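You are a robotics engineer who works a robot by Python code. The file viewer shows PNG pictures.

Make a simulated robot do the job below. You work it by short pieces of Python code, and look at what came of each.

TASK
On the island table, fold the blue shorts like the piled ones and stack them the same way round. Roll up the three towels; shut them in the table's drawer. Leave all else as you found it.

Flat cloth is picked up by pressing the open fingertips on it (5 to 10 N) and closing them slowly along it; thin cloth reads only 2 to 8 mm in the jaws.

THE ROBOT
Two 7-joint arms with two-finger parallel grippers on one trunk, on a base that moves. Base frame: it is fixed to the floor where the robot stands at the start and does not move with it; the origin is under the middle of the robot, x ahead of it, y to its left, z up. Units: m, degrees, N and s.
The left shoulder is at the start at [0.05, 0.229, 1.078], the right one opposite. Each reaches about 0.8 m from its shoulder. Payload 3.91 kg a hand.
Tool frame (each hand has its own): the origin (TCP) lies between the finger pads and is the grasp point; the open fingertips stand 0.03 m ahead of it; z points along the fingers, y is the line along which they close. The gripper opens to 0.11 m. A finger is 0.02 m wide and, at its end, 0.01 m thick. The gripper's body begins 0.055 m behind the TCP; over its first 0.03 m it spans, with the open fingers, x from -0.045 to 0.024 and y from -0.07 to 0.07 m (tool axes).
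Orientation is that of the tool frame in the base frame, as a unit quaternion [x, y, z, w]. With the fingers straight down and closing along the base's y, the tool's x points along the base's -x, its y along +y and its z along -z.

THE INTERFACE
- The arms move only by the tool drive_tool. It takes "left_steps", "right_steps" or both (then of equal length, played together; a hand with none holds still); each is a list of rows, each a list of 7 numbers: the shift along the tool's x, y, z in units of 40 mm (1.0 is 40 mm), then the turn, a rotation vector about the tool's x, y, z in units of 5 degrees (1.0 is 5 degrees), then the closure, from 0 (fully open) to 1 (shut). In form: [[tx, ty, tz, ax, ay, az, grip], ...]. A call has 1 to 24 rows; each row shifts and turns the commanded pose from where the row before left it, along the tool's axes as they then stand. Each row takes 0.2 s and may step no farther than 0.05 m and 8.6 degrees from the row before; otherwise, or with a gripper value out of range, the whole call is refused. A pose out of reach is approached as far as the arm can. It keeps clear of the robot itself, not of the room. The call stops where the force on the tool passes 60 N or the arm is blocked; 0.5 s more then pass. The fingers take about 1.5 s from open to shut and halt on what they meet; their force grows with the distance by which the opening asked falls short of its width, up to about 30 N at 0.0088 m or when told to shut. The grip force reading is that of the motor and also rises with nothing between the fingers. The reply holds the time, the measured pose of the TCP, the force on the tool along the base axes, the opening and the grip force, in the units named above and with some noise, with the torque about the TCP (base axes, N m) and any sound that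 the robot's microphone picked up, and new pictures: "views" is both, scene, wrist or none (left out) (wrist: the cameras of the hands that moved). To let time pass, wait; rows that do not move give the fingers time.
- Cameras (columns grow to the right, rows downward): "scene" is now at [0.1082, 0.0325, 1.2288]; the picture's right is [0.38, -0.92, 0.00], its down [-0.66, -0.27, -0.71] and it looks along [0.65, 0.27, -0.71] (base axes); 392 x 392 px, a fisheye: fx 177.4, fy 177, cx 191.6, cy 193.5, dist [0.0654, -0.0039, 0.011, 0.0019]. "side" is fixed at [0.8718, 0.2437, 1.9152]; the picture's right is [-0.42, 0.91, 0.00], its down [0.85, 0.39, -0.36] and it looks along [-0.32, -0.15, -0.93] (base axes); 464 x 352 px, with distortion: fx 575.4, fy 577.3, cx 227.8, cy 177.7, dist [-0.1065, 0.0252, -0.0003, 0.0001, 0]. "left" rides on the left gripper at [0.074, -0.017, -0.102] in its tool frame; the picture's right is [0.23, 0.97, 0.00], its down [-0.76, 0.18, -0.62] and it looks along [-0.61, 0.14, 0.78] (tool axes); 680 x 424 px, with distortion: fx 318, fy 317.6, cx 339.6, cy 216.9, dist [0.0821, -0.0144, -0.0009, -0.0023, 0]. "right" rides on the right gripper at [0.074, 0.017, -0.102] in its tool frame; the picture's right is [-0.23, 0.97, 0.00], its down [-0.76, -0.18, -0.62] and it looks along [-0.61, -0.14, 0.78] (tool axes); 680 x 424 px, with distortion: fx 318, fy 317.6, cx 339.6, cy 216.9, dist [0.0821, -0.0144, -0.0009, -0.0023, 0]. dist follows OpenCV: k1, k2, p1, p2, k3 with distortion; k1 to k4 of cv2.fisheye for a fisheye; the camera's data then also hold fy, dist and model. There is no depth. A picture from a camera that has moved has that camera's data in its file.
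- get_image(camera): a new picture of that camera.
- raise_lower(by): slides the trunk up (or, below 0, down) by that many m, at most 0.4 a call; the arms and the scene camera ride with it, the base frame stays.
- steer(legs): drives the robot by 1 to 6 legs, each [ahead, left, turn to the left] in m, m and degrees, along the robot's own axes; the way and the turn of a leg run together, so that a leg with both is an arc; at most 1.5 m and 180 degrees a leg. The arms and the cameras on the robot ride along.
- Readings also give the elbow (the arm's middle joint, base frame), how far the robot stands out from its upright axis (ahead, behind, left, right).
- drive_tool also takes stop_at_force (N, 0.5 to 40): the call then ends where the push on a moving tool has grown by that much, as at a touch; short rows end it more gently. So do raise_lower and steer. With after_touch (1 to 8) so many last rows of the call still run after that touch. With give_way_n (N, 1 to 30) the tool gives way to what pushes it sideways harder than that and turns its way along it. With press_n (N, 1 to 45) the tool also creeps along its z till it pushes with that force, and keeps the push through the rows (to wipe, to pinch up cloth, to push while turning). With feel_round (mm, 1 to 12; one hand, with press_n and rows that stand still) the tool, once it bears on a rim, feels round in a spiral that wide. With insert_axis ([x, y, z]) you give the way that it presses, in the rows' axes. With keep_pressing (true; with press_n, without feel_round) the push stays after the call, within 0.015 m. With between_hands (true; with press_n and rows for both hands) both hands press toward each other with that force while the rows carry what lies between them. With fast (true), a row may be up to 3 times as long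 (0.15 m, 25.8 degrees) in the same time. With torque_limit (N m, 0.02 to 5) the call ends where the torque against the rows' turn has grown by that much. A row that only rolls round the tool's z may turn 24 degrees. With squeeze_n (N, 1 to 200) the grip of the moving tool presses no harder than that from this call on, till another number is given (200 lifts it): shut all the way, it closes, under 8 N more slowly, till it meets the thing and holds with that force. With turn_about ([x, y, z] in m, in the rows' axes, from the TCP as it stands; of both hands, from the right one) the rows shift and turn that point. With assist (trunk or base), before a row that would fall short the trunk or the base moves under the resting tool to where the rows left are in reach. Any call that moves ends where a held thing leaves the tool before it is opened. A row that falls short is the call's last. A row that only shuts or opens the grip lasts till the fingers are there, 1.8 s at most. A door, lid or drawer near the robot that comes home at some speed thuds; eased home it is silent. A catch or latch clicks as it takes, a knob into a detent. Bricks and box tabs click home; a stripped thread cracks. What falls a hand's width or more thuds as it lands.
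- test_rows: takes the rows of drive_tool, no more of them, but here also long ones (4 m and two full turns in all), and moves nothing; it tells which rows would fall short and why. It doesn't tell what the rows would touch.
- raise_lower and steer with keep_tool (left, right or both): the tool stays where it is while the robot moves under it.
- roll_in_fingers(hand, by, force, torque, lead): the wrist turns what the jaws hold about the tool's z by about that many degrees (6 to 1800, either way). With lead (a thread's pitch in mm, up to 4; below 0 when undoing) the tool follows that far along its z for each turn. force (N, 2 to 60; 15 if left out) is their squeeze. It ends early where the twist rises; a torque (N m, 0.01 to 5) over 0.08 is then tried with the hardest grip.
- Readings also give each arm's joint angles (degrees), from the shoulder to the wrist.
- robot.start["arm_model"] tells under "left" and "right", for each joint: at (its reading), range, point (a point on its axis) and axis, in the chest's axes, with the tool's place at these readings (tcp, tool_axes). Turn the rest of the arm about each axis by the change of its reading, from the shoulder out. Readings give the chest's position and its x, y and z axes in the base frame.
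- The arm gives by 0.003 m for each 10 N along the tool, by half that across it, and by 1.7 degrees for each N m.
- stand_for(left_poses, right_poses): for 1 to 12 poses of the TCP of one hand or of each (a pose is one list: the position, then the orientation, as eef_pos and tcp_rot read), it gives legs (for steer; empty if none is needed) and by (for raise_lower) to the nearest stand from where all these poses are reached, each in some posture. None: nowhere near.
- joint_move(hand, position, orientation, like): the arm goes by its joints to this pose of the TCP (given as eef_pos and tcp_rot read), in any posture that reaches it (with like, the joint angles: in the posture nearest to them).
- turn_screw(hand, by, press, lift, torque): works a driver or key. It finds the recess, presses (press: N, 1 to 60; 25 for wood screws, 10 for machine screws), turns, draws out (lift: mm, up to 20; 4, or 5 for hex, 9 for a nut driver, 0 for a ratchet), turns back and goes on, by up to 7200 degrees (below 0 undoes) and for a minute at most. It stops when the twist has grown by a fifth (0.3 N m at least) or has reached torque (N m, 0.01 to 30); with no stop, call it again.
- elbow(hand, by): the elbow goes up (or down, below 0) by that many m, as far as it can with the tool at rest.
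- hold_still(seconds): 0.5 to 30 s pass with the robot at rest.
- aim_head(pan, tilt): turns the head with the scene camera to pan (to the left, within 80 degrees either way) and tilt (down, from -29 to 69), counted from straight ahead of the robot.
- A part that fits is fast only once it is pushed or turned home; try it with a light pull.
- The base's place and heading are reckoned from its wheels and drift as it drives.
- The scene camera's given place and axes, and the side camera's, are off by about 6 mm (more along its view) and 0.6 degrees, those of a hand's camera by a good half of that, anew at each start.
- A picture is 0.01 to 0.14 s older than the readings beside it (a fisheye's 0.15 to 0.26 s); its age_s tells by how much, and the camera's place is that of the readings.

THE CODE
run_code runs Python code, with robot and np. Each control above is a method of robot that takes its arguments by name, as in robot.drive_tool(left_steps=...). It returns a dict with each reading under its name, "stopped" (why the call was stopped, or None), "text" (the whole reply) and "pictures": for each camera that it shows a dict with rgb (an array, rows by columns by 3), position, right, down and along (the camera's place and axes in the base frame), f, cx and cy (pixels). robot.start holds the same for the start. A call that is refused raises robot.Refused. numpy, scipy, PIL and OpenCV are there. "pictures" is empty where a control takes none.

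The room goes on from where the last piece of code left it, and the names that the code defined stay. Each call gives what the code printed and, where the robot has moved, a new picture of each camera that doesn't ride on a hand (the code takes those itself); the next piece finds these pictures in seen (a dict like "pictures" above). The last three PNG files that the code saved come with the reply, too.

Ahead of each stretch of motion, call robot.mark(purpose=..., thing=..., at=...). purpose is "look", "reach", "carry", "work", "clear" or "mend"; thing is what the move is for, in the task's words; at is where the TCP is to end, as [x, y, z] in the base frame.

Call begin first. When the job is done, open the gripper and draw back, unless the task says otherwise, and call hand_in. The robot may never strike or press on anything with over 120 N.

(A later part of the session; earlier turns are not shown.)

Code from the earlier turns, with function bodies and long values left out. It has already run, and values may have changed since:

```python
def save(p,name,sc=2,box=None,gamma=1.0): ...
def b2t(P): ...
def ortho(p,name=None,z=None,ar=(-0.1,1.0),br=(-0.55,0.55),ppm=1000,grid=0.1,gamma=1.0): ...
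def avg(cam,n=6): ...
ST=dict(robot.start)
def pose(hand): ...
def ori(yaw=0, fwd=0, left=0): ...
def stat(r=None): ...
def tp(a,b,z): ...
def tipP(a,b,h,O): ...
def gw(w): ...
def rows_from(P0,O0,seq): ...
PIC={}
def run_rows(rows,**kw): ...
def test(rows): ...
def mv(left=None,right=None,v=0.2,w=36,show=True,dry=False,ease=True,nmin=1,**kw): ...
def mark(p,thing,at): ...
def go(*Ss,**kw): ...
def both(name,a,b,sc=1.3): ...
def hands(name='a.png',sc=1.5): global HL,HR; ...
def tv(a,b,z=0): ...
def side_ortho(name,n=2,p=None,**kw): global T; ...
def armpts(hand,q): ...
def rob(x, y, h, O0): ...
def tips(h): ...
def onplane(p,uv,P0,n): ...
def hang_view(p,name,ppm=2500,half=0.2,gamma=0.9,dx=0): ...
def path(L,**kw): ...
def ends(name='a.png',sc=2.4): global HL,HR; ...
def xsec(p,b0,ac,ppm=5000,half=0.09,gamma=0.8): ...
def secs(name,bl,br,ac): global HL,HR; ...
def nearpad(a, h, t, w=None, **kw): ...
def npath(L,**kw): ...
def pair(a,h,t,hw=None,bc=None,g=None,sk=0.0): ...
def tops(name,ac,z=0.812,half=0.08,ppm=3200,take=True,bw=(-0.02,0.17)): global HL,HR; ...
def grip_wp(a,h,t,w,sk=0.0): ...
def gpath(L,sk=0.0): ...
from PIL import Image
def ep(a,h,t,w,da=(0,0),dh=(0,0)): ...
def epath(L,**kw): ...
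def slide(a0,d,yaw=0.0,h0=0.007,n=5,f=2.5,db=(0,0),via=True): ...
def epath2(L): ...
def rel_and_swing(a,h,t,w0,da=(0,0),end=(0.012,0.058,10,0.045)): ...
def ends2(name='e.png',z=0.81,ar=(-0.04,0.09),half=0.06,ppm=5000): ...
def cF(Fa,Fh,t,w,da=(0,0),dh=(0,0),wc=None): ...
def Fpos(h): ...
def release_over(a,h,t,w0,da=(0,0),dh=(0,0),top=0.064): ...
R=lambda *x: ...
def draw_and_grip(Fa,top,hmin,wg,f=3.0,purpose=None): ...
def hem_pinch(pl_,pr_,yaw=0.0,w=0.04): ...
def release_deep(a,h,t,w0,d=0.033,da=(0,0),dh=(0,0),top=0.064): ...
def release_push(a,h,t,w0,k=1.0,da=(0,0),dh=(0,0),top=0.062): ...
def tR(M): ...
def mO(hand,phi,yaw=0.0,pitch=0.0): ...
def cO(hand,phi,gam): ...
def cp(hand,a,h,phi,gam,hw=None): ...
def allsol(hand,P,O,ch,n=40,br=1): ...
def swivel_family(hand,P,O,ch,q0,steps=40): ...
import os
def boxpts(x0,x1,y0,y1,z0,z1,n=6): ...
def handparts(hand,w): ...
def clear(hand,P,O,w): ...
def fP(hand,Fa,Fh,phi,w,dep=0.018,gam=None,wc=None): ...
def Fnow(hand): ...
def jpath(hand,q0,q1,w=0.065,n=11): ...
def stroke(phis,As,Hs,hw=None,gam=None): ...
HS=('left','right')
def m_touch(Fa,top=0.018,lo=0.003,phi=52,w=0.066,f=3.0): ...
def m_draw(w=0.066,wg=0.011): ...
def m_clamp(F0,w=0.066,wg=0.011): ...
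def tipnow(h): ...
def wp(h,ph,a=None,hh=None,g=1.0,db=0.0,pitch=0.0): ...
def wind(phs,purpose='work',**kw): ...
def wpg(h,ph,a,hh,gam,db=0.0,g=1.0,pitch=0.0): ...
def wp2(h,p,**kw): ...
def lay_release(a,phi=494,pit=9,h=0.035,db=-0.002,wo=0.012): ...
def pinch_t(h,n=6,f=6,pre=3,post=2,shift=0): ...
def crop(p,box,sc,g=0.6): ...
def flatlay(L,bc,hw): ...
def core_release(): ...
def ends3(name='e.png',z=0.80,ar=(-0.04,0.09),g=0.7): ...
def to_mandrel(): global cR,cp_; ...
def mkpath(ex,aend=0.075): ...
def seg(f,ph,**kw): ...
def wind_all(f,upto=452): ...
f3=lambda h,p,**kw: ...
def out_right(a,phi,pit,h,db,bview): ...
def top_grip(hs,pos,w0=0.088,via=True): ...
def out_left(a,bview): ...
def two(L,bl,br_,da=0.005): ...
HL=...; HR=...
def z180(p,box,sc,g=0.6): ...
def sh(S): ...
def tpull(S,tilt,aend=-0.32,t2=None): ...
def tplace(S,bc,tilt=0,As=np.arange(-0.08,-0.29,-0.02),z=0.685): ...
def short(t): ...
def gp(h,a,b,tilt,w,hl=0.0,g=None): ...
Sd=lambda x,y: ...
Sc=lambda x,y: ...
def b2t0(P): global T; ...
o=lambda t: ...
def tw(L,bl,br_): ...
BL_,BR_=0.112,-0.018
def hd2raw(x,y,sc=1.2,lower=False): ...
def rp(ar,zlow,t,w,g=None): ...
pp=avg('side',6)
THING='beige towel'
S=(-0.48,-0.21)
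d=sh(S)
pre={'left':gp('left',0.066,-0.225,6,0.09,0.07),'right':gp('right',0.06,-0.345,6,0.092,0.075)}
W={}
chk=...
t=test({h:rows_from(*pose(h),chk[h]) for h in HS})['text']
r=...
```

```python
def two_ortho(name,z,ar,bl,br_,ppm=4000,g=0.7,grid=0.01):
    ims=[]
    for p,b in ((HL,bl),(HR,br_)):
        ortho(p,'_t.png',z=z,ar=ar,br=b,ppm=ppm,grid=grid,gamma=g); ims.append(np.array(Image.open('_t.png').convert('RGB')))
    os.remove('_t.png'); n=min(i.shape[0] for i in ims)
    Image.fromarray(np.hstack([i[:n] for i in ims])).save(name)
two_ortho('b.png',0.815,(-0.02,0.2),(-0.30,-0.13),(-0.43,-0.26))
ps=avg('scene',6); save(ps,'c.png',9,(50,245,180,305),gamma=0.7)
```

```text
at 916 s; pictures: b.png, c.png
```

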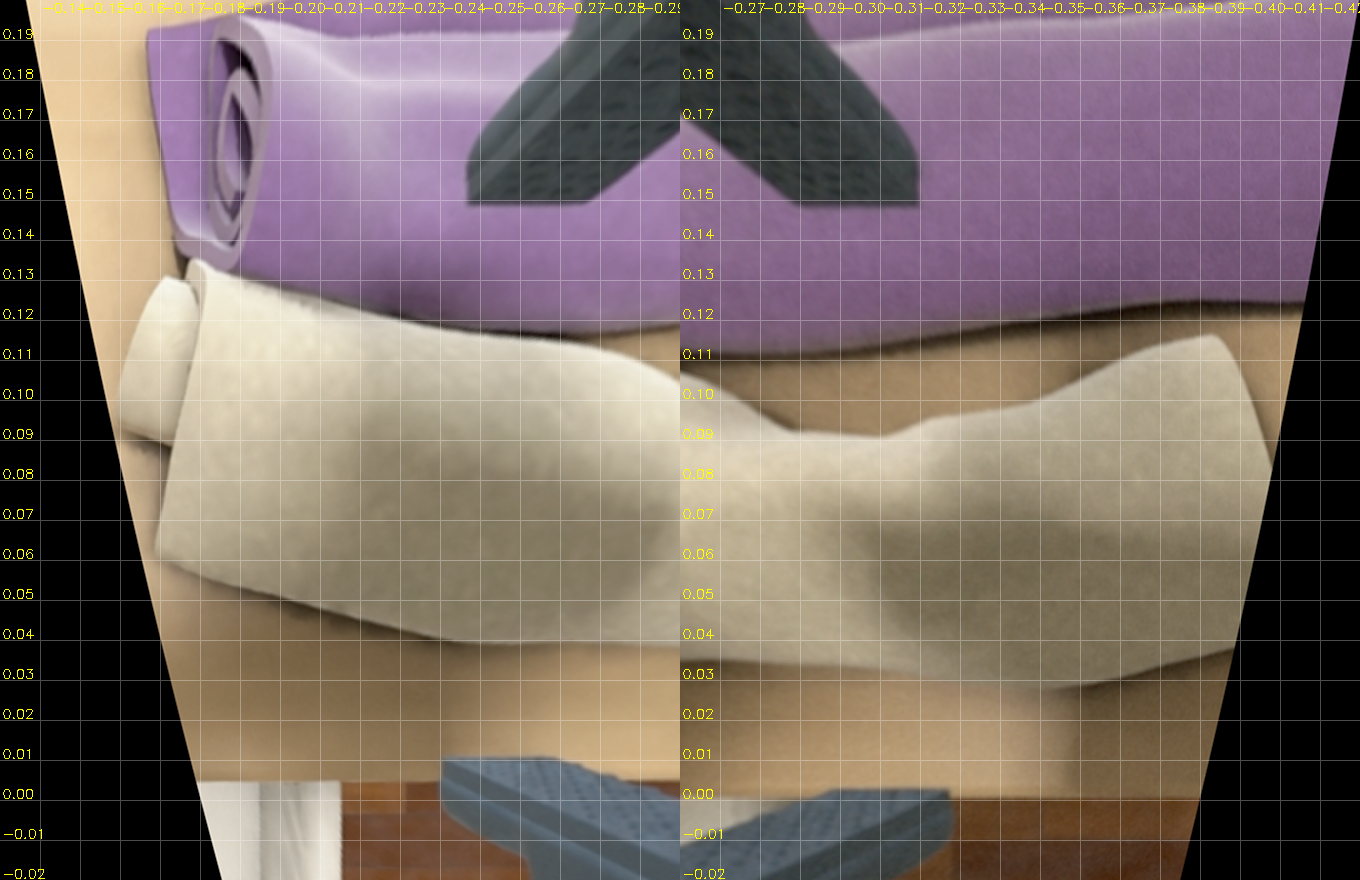

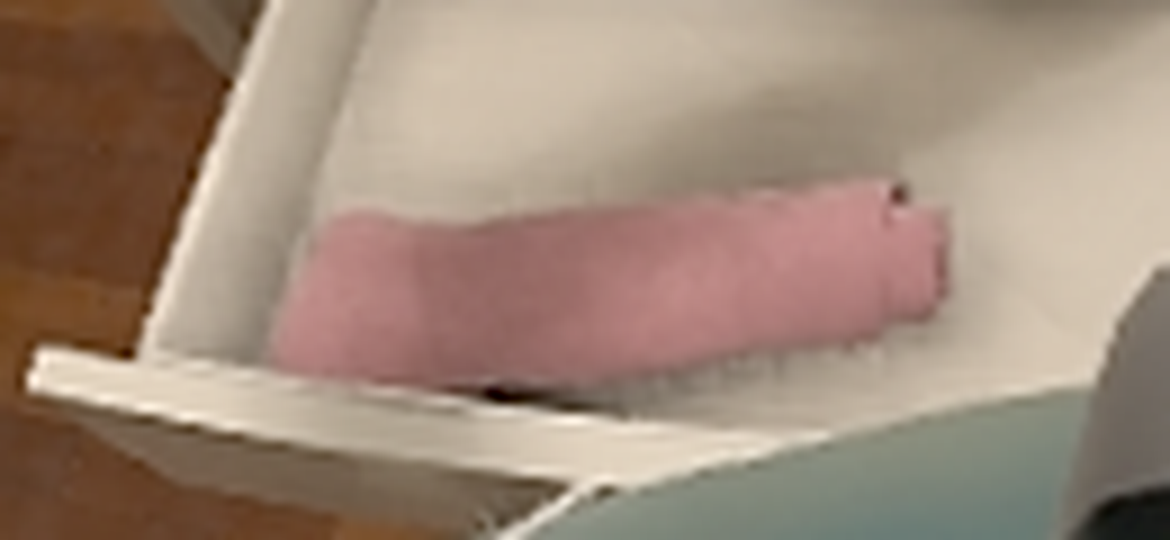

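```python
bl,br_=-0.23,-0.345
W={'left':[gp('left',0.071,bl,6,0.087,0.03),gp('left',0.068,bl,6,0.083,0.012),gp('left',0.067,bl,6,0.081,0.0)],
   'right':[gp('right',0.062,br_,6,0.09,0.03),gp('right',0.062,br_,6,0.088,0.012),gp('right',0.062,br_,6,0.086,0.0)]}
mark('reach',THING,W['left'][-1][0])
r=mv(**W,v=0.09,show=False); print(r['stopped'],ST['left_contact_force'],ST['right_contact_force'])
if not r['stopped']:
    seq=[(8,0.07),(10,0.058),(7,0.046),(3,0.036),(0,0.03)]
    W={'left':[gp('left',a,bl,t,w) for a,(t,w) in zip((0.069,0.072,0.074,0.075,0.075),seq)],
       'right':[gp('right',a,br_,t,w) for a,(t,w) in zip((0.064,0.067,0.069,0.07,0.07),seq)]}
    mark('work',THING,W['left'][-1][0])
    r=run_rows({h:rows_from(*pose(h),W[h])+[[0,0,0,0,0,0,1.0]] for h in HS},squeeze_n=9); stat(r)
hands('a.png',1.2)
```

```text
None [0.4, -1.0, 2.4] [0.3, 0.5, -0.4]
l tab [ 0.0756 -0.2301  0.8396] z [ 0.01   -0.0002 -1.    ] F [1.6, -0.3, 8.0] w 0.0294 gf 5.4 q [ 79   0 -93  50  83 -81 -38]
r tab [ 0.0698 -0.3448  0.832 ] z [ 0.0044  0.0007 -1.    ] F [-0.2, -0.4, 1.6] w 0.0205 gf 6.3 q [ 70  22 -78  69  72 -87 -45]
base [-0.4798 -0.2097] -1.0 chest z 1.1379 t 922.7
  > left joints allow a turn about the tool's z of: [130.0, -210.0]
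  > right joints allow a turn about the tool's z of: [260.0, -120.0]
at 923 s; pictures: scene, side, a.png
```

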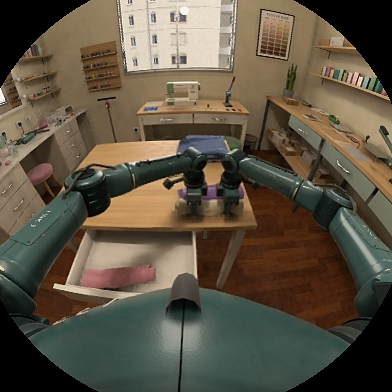

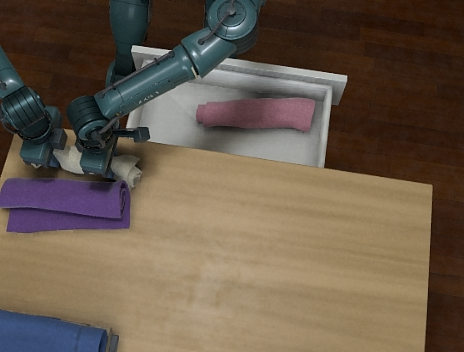

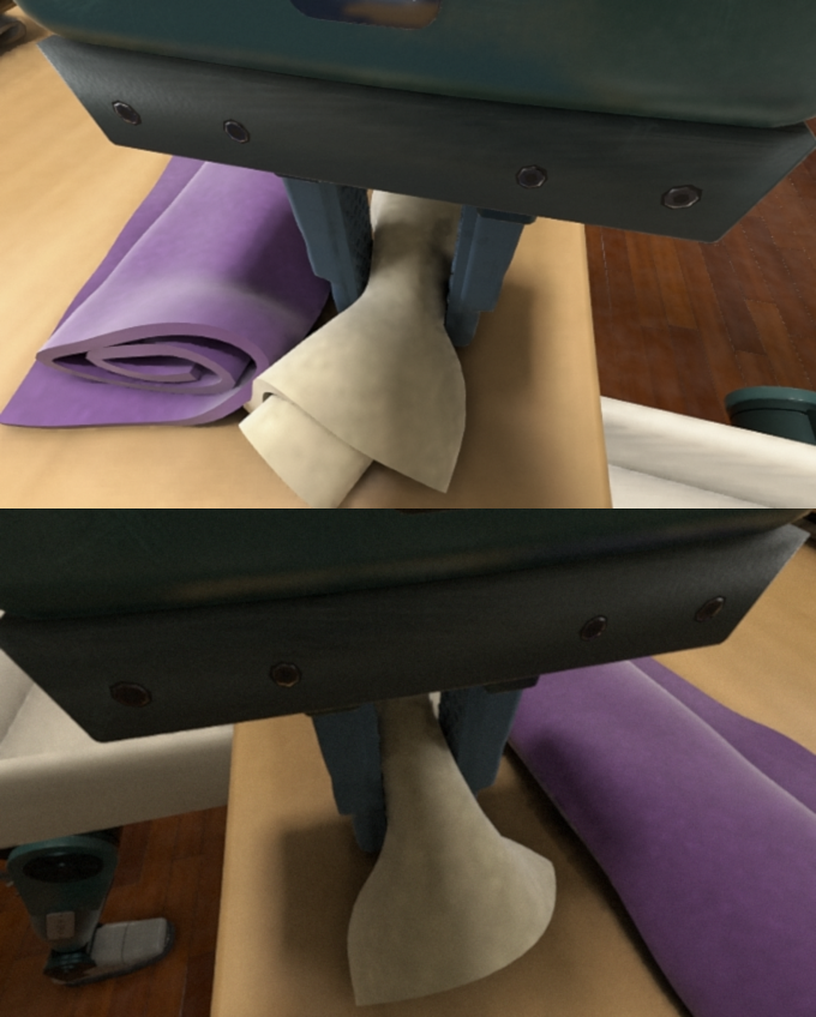

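```python
BL_,BR_=0.098,-0.017
S=(-0.48,-0.03); d=sh(S); db=b2t(tp(0,0,0)+d)[1]
W=tw([(0.06,0.84,0,1.0,-0.325),(0.01,0.87,0,1.0,-0.28),(-0.085,0.865,0,1.0,db)],BL_,BR_)
chk=tw([(-0.095,0.76,0,1.0,db),(-0.12,0.70,-5,1.0,db),(-0.145,0.69,-14,1.0,db)],BL_,BR_)
t=test({h:rows_from(*pose(h),W[h]+chk[h]) for h in HS})['text']; print(t,db)
r=mv(**W,dry=True,v=0.16)
if 'every row' in t and 'every row' in r['text']:
    mark('carry',THING,tp(-0.135,BL_,0.72))
    r=mv(**W,v=0.16,show=False); print(r['stopped'])
    if not r['stopped']:
        r=go((S[0],S[1],0.0))
        r=mv(**tw([(-0.095,0.775,0,1.0)],BL_,BR_),v=0.15)
    hands('a.png',1.2)
    two_ortho('b.png',0.695,(-0.26,-0.02),(0.04,0.23),(-0.14,0.05),ppm=3500,grid=0.02)
    pp=avg('side',5); save(pp,'d.png',4,(130,20,380,180),gamma=0.7)
```

```text
every row is in reach -0.17966128941975712
9 rows: every row is in reach
None
legs [[-0.002  0.18   1.   ]]
l tab [-0.0905  0.1116  0.8966] z [-0.0056  0.0009 -1.    ] F [0.2, -0.6, 0.1] w 0.0218 gf 5.4 q [ 85  41 -94 116  84 -85 -14]
r tab [-0.0861 -0.0035  0.8952] z [-0.004   0.0021 -1.    ] F [0.6, 0.1, -1.0] w 0.0189 gf 6.2 q [ 72  12 -80  98  74 -98  -7]
base [-0.482 -0.027] 0.5 chest z 1.1377 t 927.3
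l tab [-0.095   0.0979  0.8096] z [ 0.0016  0.0012 -1.    ] F [0.5, -0.6, 0.5] w 0.0218 gf 5.2 q [  76   37 -100  111   72  -78  -14]
r tab [-0.095  -0.0165  0.8051] z [ 0.0033  0.0023 -1.    ] F [0.6, -0.2, -0.7] w 0.0189 gf 5.0 q [ 64  14 -86  97  64 -90  -8]
base [-0.482  -0.0267] 0.5 chest z 1.1377 t 929.2
  > left joints allow a turn about the tool's z of: [160.0, -190.0]
  > right joints allow a turn about the tool's z of: [200.0, -170.0]
  err left 0.2 mm 0.3 deg
  err right 0.5 mm 0.2 deg
at 929 s; pictures: scene, side, a.png, b.png, d.png
```

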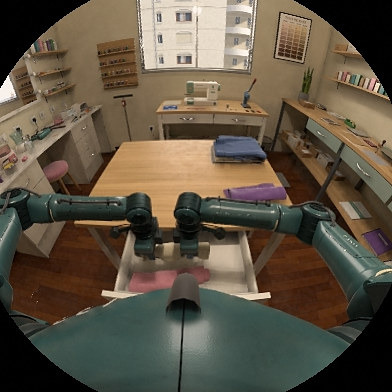

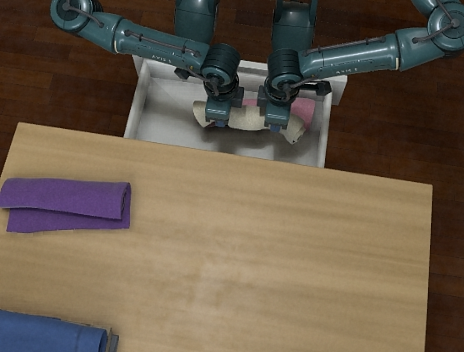

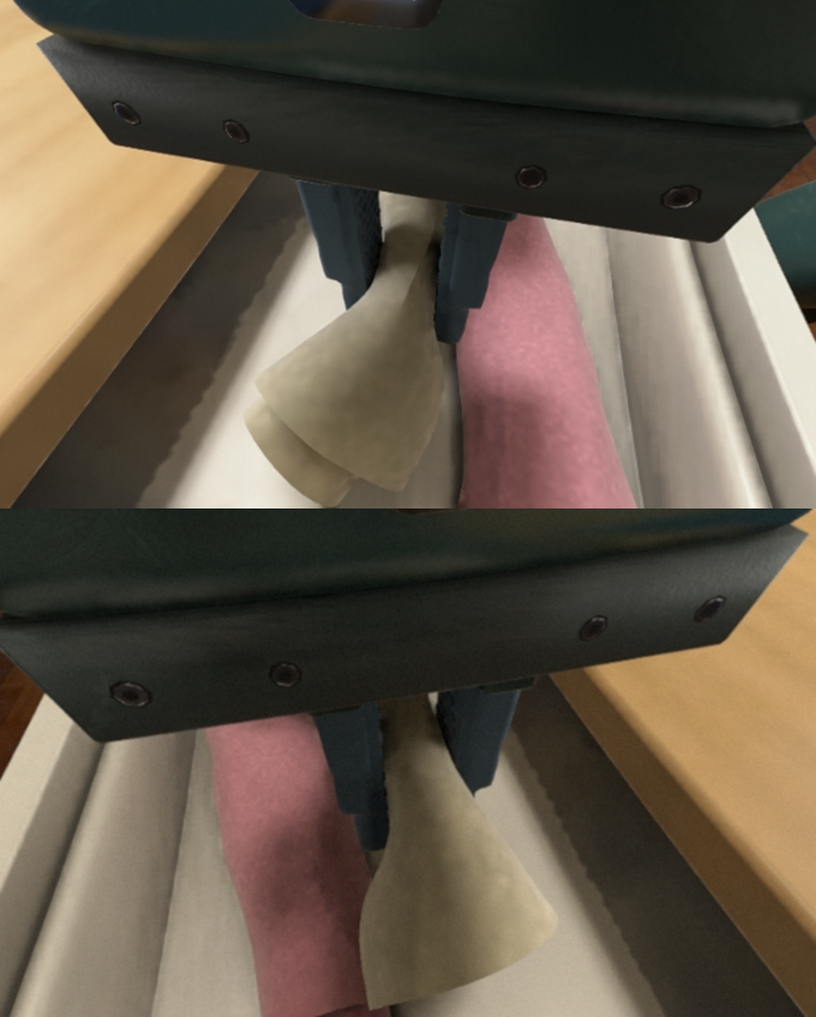

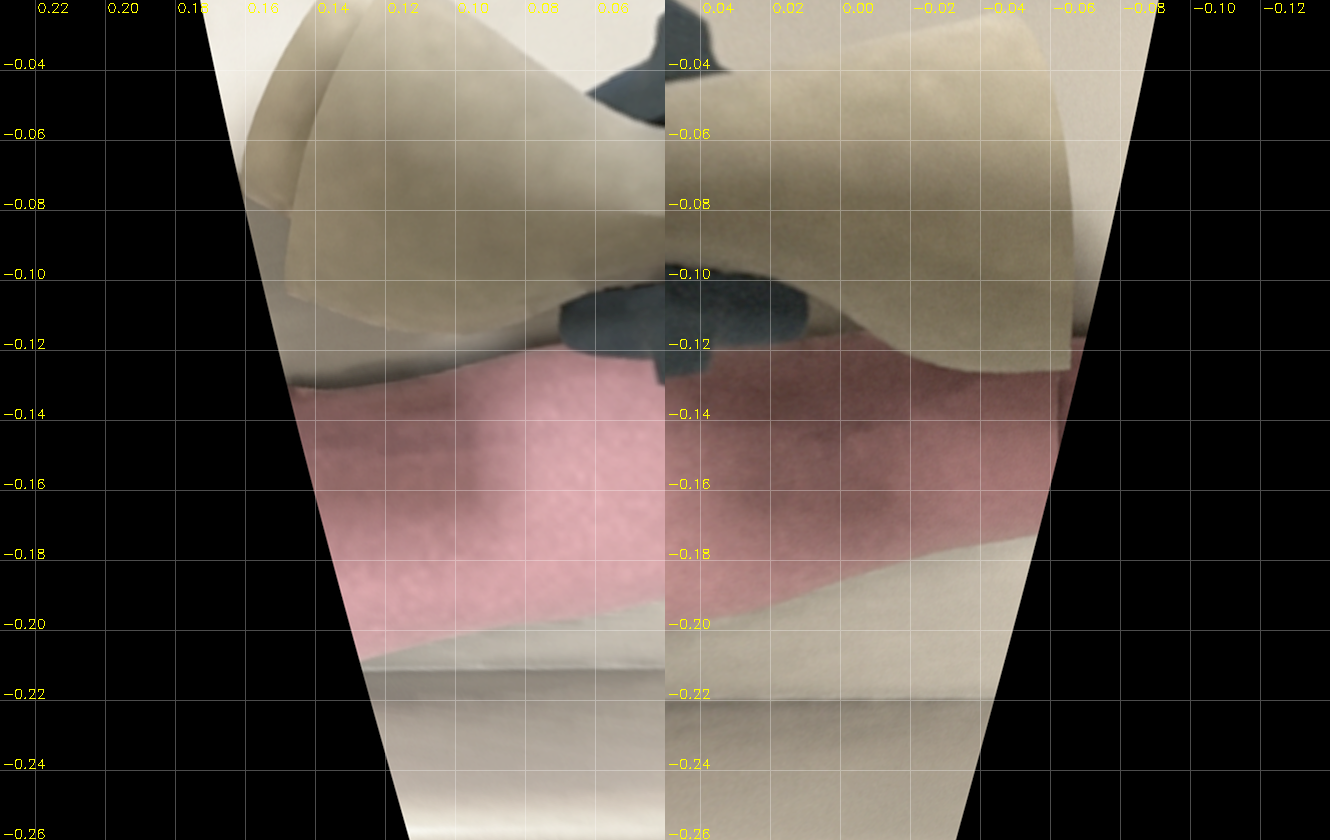

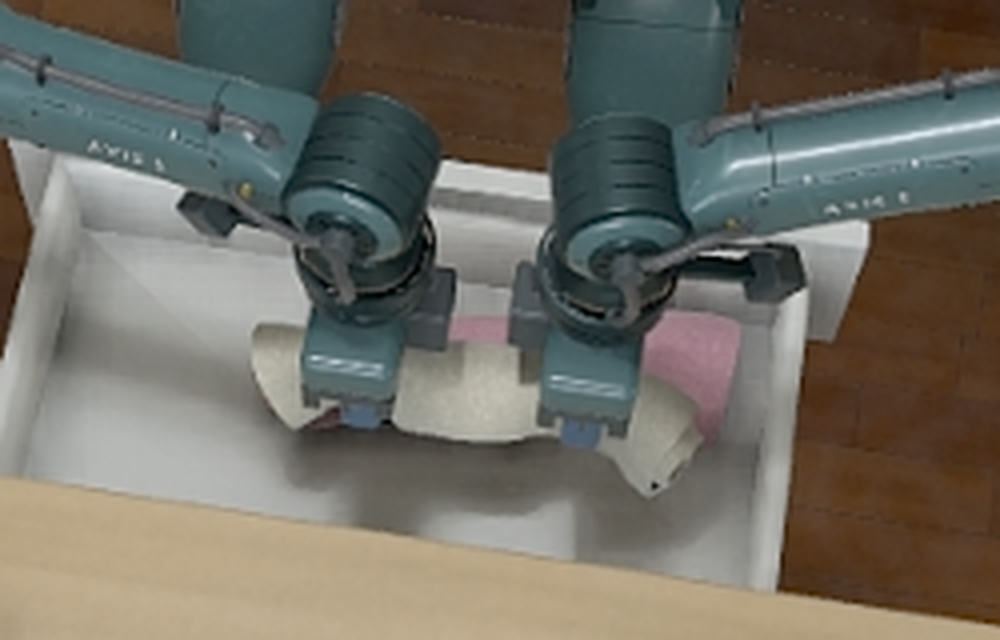

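```python
def tw2(L,bl,br_,da=0.007):
    """(a, z tip centre, tilt, g, yaw) for both hands; the left reads da further forward"""
    out={}
    for h,s,b,dz,dd in (('left',1,bl,0.0045,da),('right',-1,br_,0.0,0.0)):
        W=[]
        for x in L:
            yw=x[4] if len(x)>4 else 0
            O=ori(-90*s+s*yw,x[2],0)
            W.append((tp(x[0]+dd,b,x[1]+dz)-0.03*O[:,2],O,x[3]))
        out[h]=W
    return out
BL_,BR_=0.102,-0.016
W=tw2([(-0.078,0.735,10,1.0,2),(-0.076,0.698,12,1.0,4),(-0.095,0.694,11,1.0,7),(-0.125,0.693,6,1.0,10)],BL_,BR_)
r=mv(**W,dry=True,v=0.08)
if 'every row' in r['text']:
    r=mv(**W,v=0.07)
    hands('a.png',1.2)
    pp=avg('side',5); save(pp,'d.png',4,(130,20,380,180),gamma=0.7)
    ps=avg('scene',6); save(ps,'c.png',8,(100,220,270,305),gamma=0.7)
```

```text
10 rows: every row is in reach
l tab [-0.1208  0.1017  0.7282] z [ 0.1079  0.0026 -0.9942] F [1.7, -0.7, 2.5] w 0.0208 gf 6.4 q [  65   37 -105  111   53  -70    3]
r tab [-0.1285 -0.0161  0.7234] z [ 0.1095 -0.0049 -0.994 ] F [0.9, 0.8, 1.7] w 0.0182 gf 7.6 q [ 54  14 -93  97  48 -83   7]
base [-0.482  -0.0267] 0.5 chest z 1.1375 t 931.8
  > left joints allow a turn about the tool's z of: [190.0, -230.0]
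  > right joints allow a turn about the tool's z of: [200.0, -200.0]
  err left 1.0 mm 0.4 deg
  err right 0.7 mm 0.4 deg
at 932 s; pictures: scene, side, a.png, d.png, c.png
```

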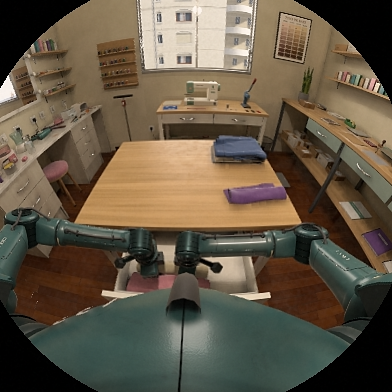

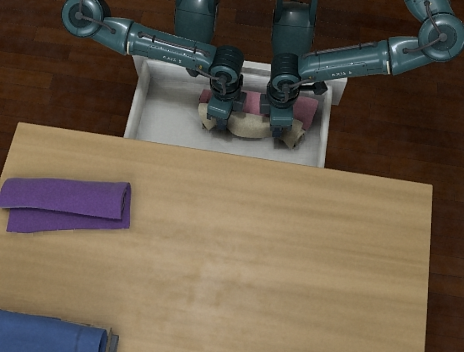

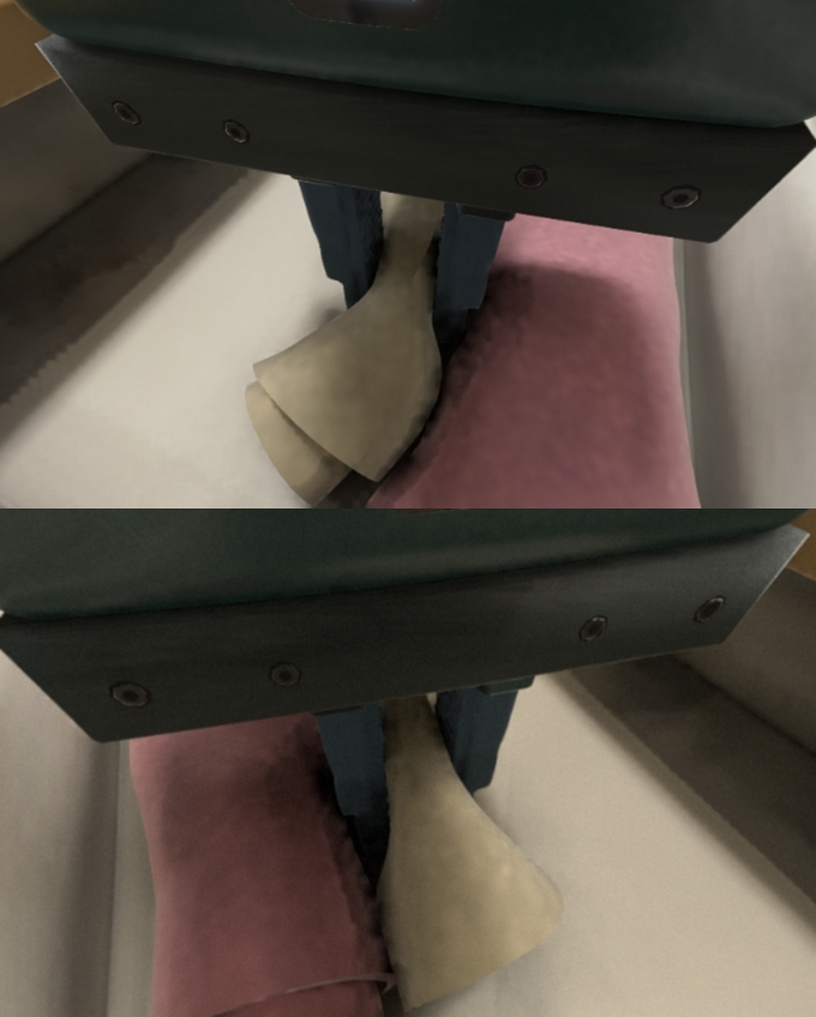

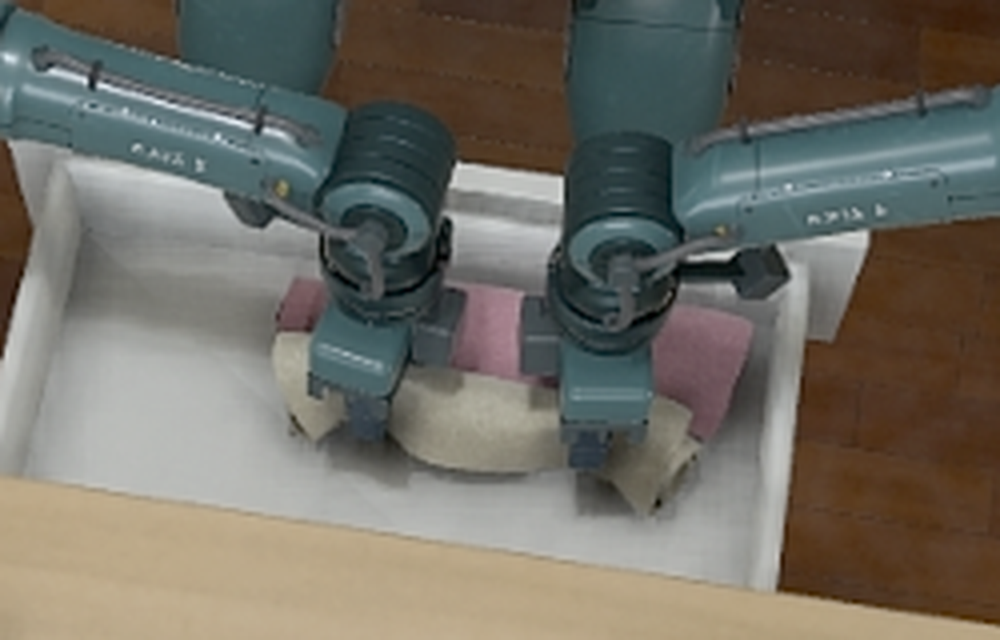

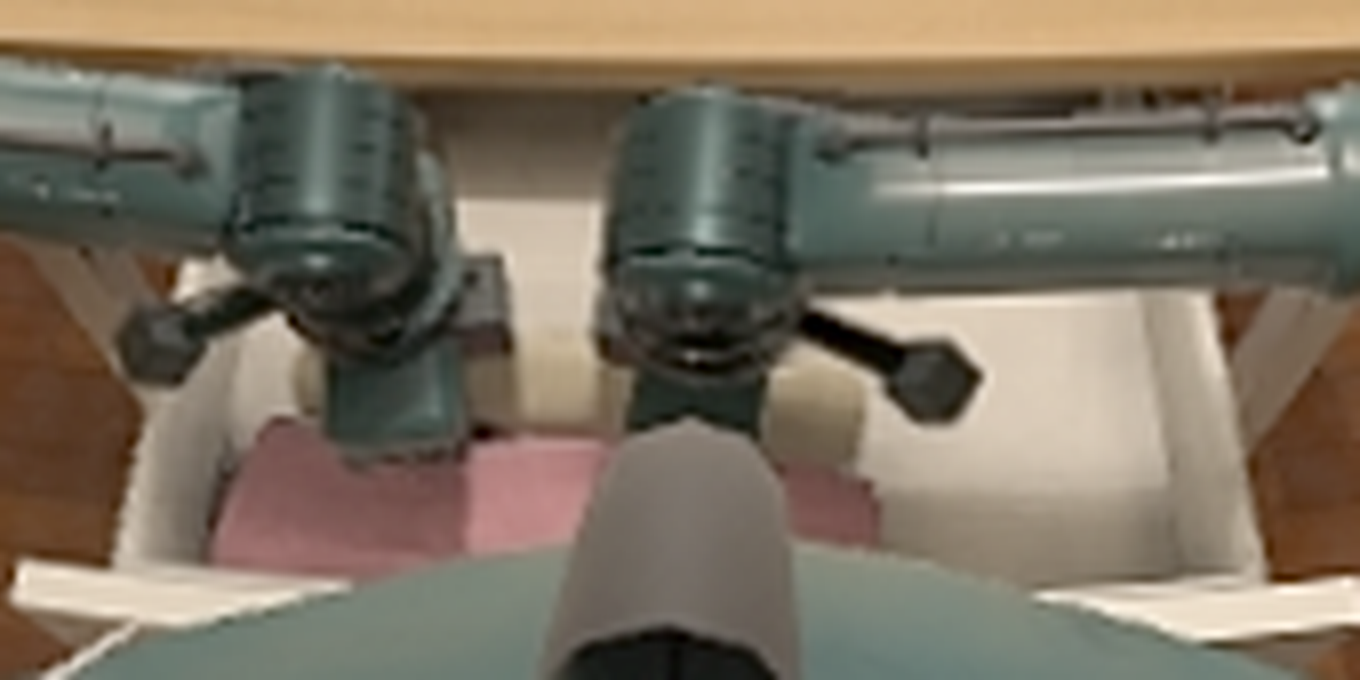

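```python
r=mv(**tw2([(-0.143,0.694,-3,1.0,8)],BL_,BR_),v=0.04,show=False); print(r['stopped'],ST['left_contact_force'],ST['right_contact_force'])
mark('clear',THING,tp(-0.11,BL_,0.82))
W=tw2([rp(-0.156,0.692,-4,0.032)+(7,),rp(-0.158,0.692,-4,0.044)+(6,),rp(-0.157,0.692,-3,0.056)+(5,),rp(-0.156,0.692,-2,0.066)+(4,)],BL_,BR_)
r=run_rows({h:rows_from(*pose(h),W[h]) for h in HS},squeeze_n=200); print(r['stopped'])
PIC['l1']=avg('left',2);PIC['r1']=avg('right',2)
W=tw2([rp(-0.156,0.712,0,0.072)+(3,),rp(-0.157,0.745,0,0.08)+(1,),rp(-0.157,0.778,0,0.084)+(0,)],BL_,BR_)
W['left'][-1]=(W['left'][-1][0]+tv(0,0.01,0),)+W['left'][-1][1:]; W['right'][-1]=(W['right'][-1][0]+tv(0,-0.02,0),)+W['right'][-1][1:]
r=mv(**W,v=0.08)
both('b.png',PIC['l1'],PIC['r1'],1.0)
hands('a.png',1.2)
pp=avg('side',5); save(pp,'d.png',4,(130,20,380,180),gamma=0.7)
```

```text
None [0.9, -0.7, 2.4] [1.3, 0.8, 1.5]
None
l tab [-0.1089  0.1118  0.812 ] z [ 0.  0. -1.] F [0.3, -0.8, 0.0] w 0.0835 gf 0.1 q [  75   41 -100  115   72  -78  -13]
r tab [-0.1151 -0.0364  0.8076] z [ 0.0033  0.0023 -1.    ] F [0.6, -0.1, -0.3] w 0.0838 gf 0.0 q [ 63  19 -86 104  64 -91  -5]
base [-0.482  -0.0267] 0.5 chest z 1.1382 t 936.7
  > left joints allow a turn about the tool's z of: [160.0, -190.0]
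  > right joints allow a turn about the tool's z of: [200.0, -170.0]
  err left 1.0 mm 0.5 deg
  err right 0.5 mm 0.2 deg
at 937 s; pictures: scene, side, b.png, a.png, d.png
```

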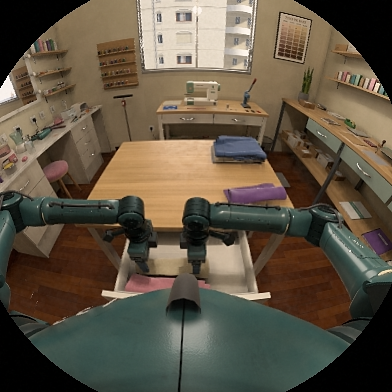

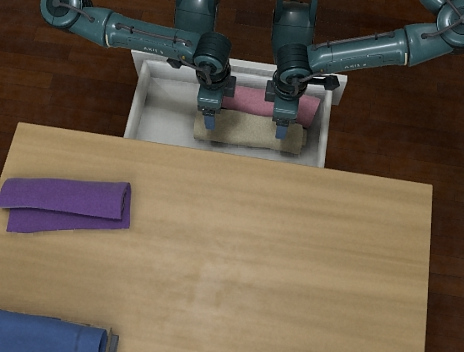

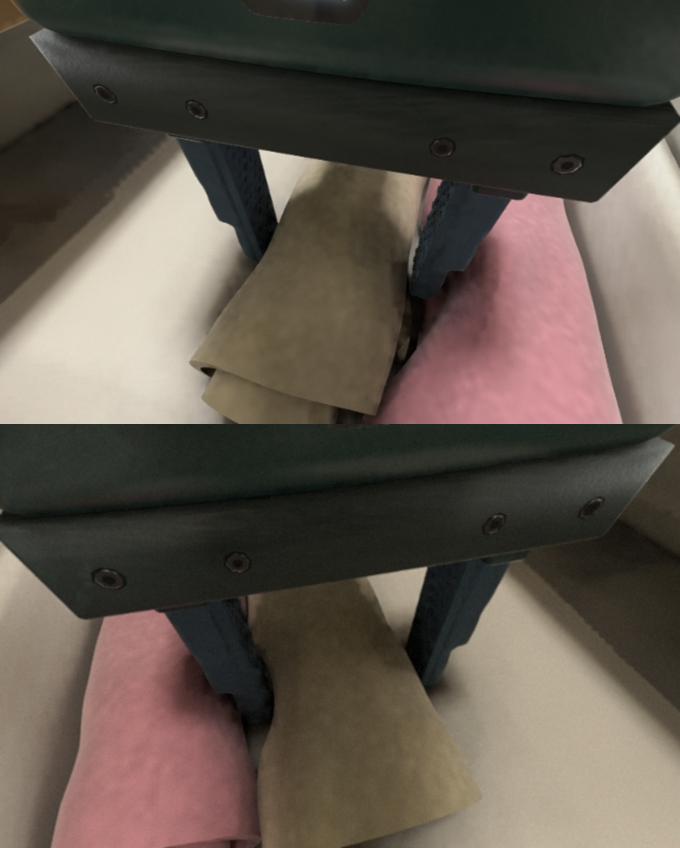

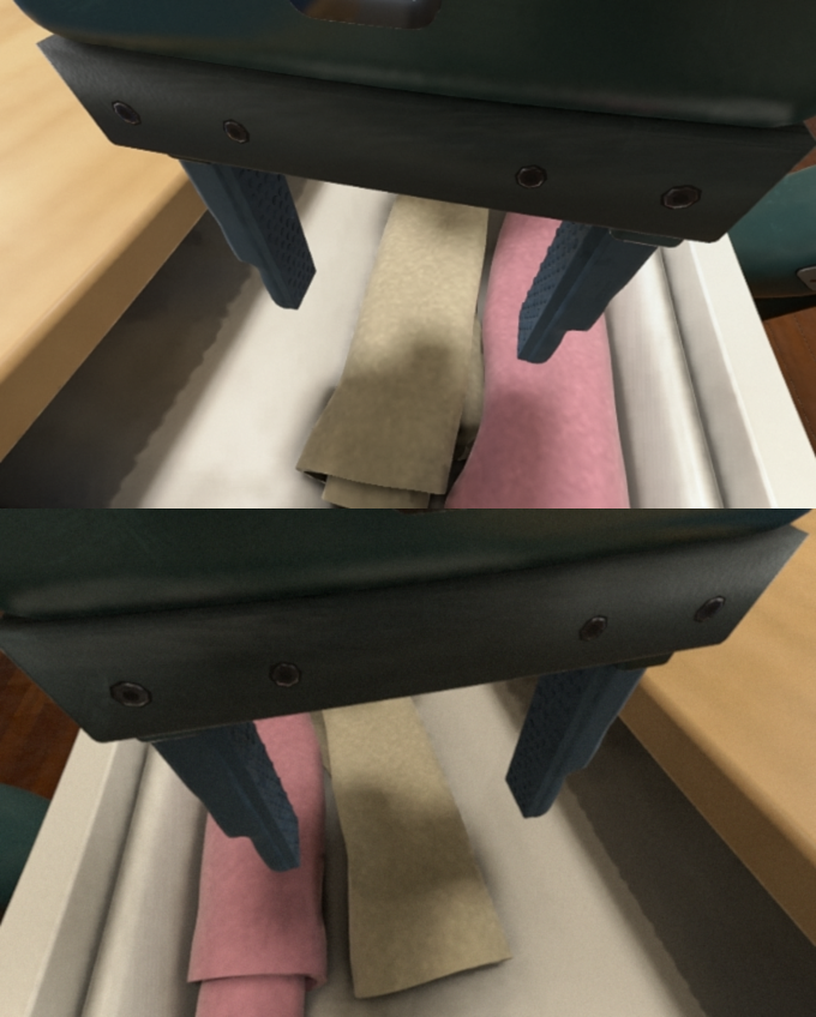

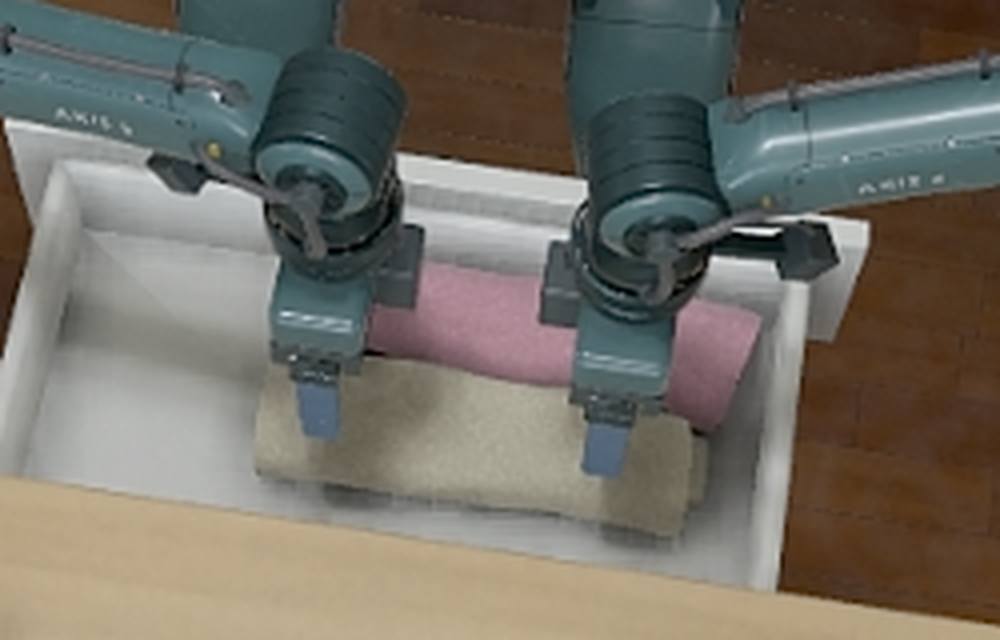

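```python
HL=avg('left',6);HR=avg('right',6)
A_=z180(HL,(230,200,450,424),4,0.55); B_=z180(HR,(220,160,440,424),3,0.5)
A_.save('a.png'); 
two_ortho('b.png',0.698,(-0.25,-0.03),(0.0,0.2),(-0.12,0.08),ppm=3400,grid=0.02,g=0.55)
pp=avg('side',8); side_ortho('s.png',p=pp,z=0.70,ar=(-0.28,-0.02),br=(-0.14,0.24),ppm=3000,grid=0.02,gamma=0.7)
```

```text
at 937 s; pictures: a.png, b.png, s.png
```

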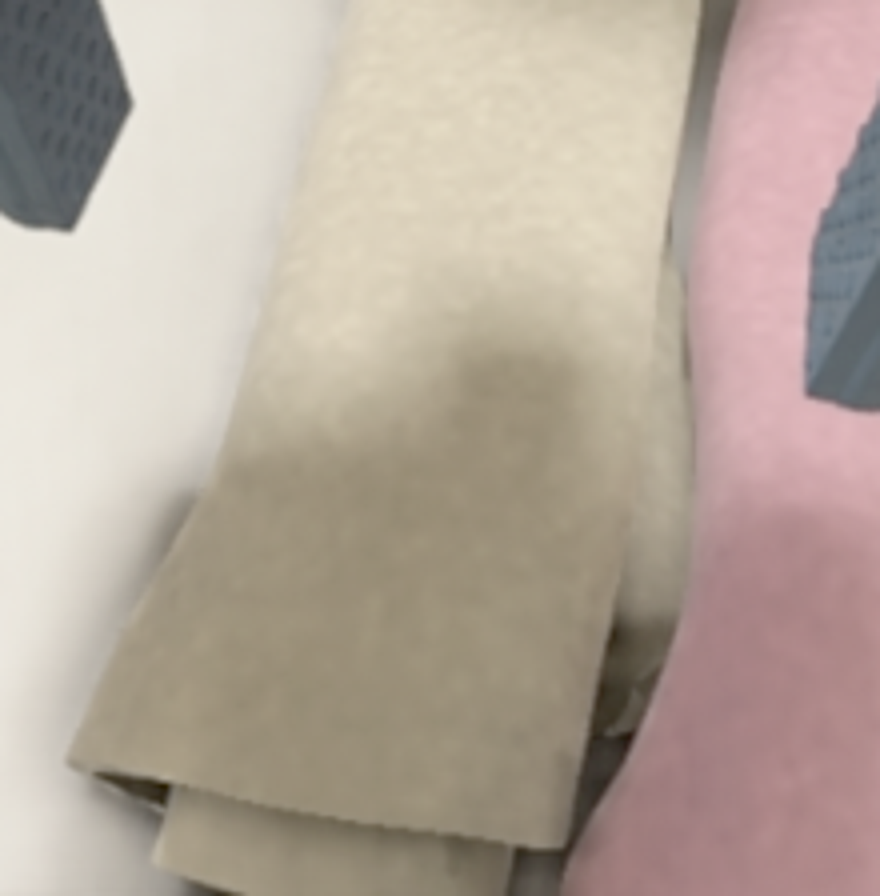

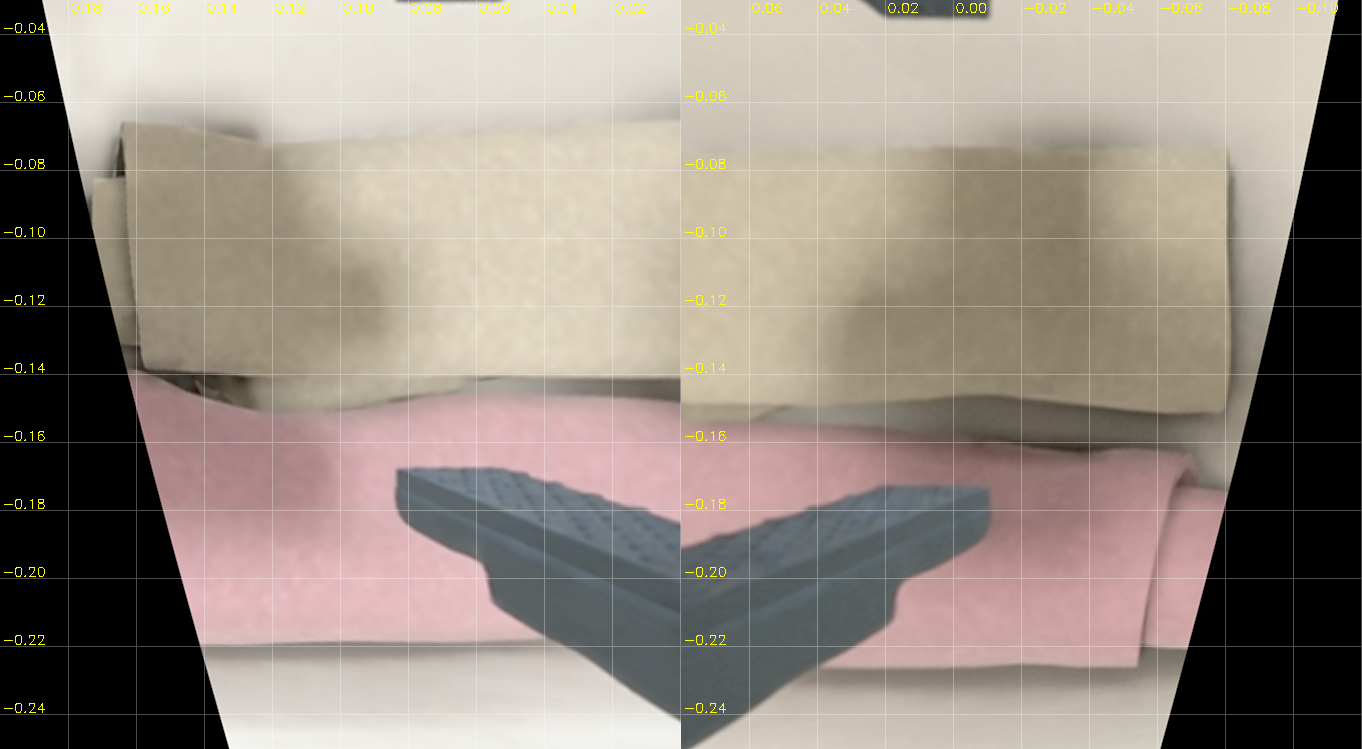

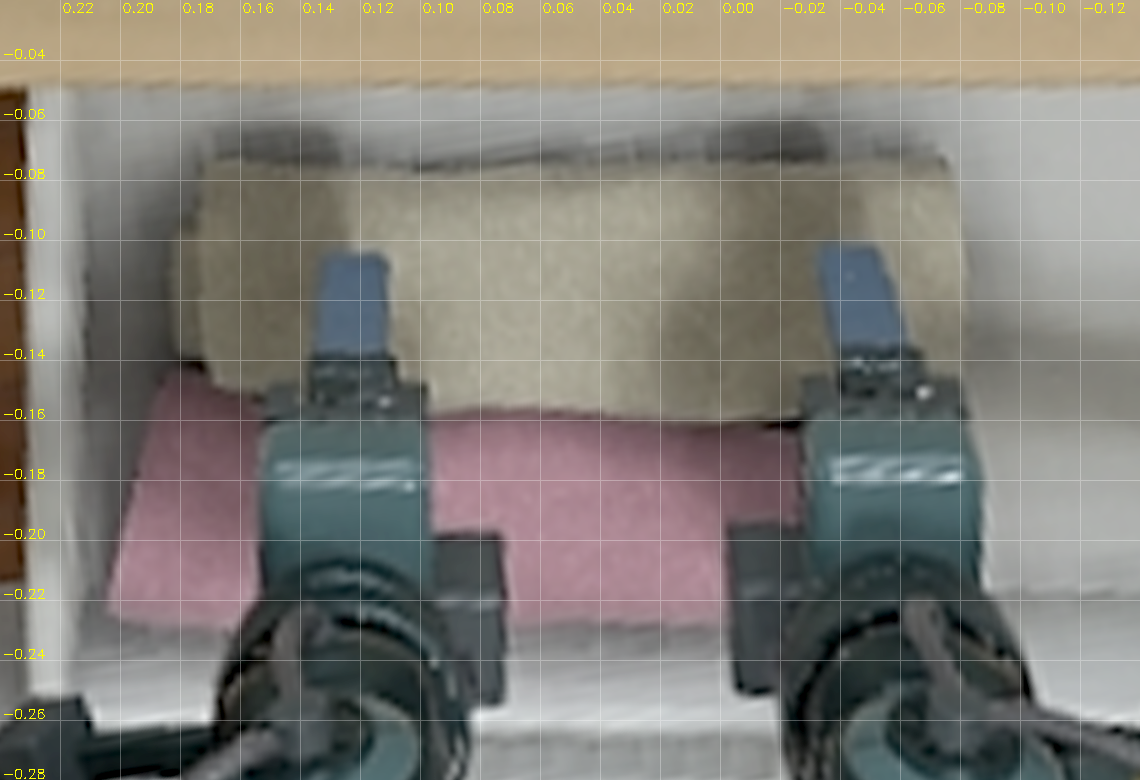

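```python
THING='purple towel'
def sp(h,a,b,hh,tilt,w):
    """pose from the rear fingertip's inner edge (a, height over the table)"""
    s=1 if h=='left' else -1
    O=ori(-90*s,tilt,0); tr=np.radians(tilt); dz=0.005 if h=='left' else 0.0005
    return (tipP(a+w/2*np.cos(tr),b,hh+dz+w/2*np.sin(tr),O),O,gw(w))
bl,br_=-0.232,-0.358
for S in [(-0.42,-0.295),(-0.43,-0.295),(-0.44,-0.295)]:
    d=sh(S); chk={}
    for h,b in (('left',bl),('right',br_)):
        s=1 if h=='left' else -1; P,O=pose(h)
        L=[sp(h,0.06,b,0.06,40,0.09),sp(h,0.11,b,0.008,45,0.09),sp(h,0.2,b,0.06,30,0.09),gp(h,0.222,b,8,0.09,0.04),gp(h,0.222,b,6,0.09),gp(h,0.225,b,6,0.03)]
        chk[h]=[(P+tv(0.02,0,0.065),ori(-90*s,8,0),gw(0.086))]+[(x[0]+d,x[1],x[2]) for x in L]
    print(S,short(test({h:rows_from(*pose(h),chk[h]) for h in HS})['text']))
save(HL,'a.png',1.5,gamma=0.6)
```

```text
(-0.42, -0.295) every row is in reach
(-0.43, -0.295) left hand would fall short: row 6, 7 (row 6: the arm is stretched; short by 0.007 m and 0.0 degrees; the last pose is in reach wit | right hand would fall short: row 7 (row 7: the arm is stretched; short by 0.004 m and 0.0 degrees; the last pose is in reach with 
(-0.44, -0.295) left hand would fall short: row 6, 7 (row 6: the arm is stretched; short by 0.038 m and 2.0 degrees; no clear posture reaches the  | right hand would fall short: row 6, 7 (row 6: the arm is stretched; short by 0.025 m and 1.0 degrees; no clear posture reaches the
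at 937 s; pictures: scene, side, a.png
```

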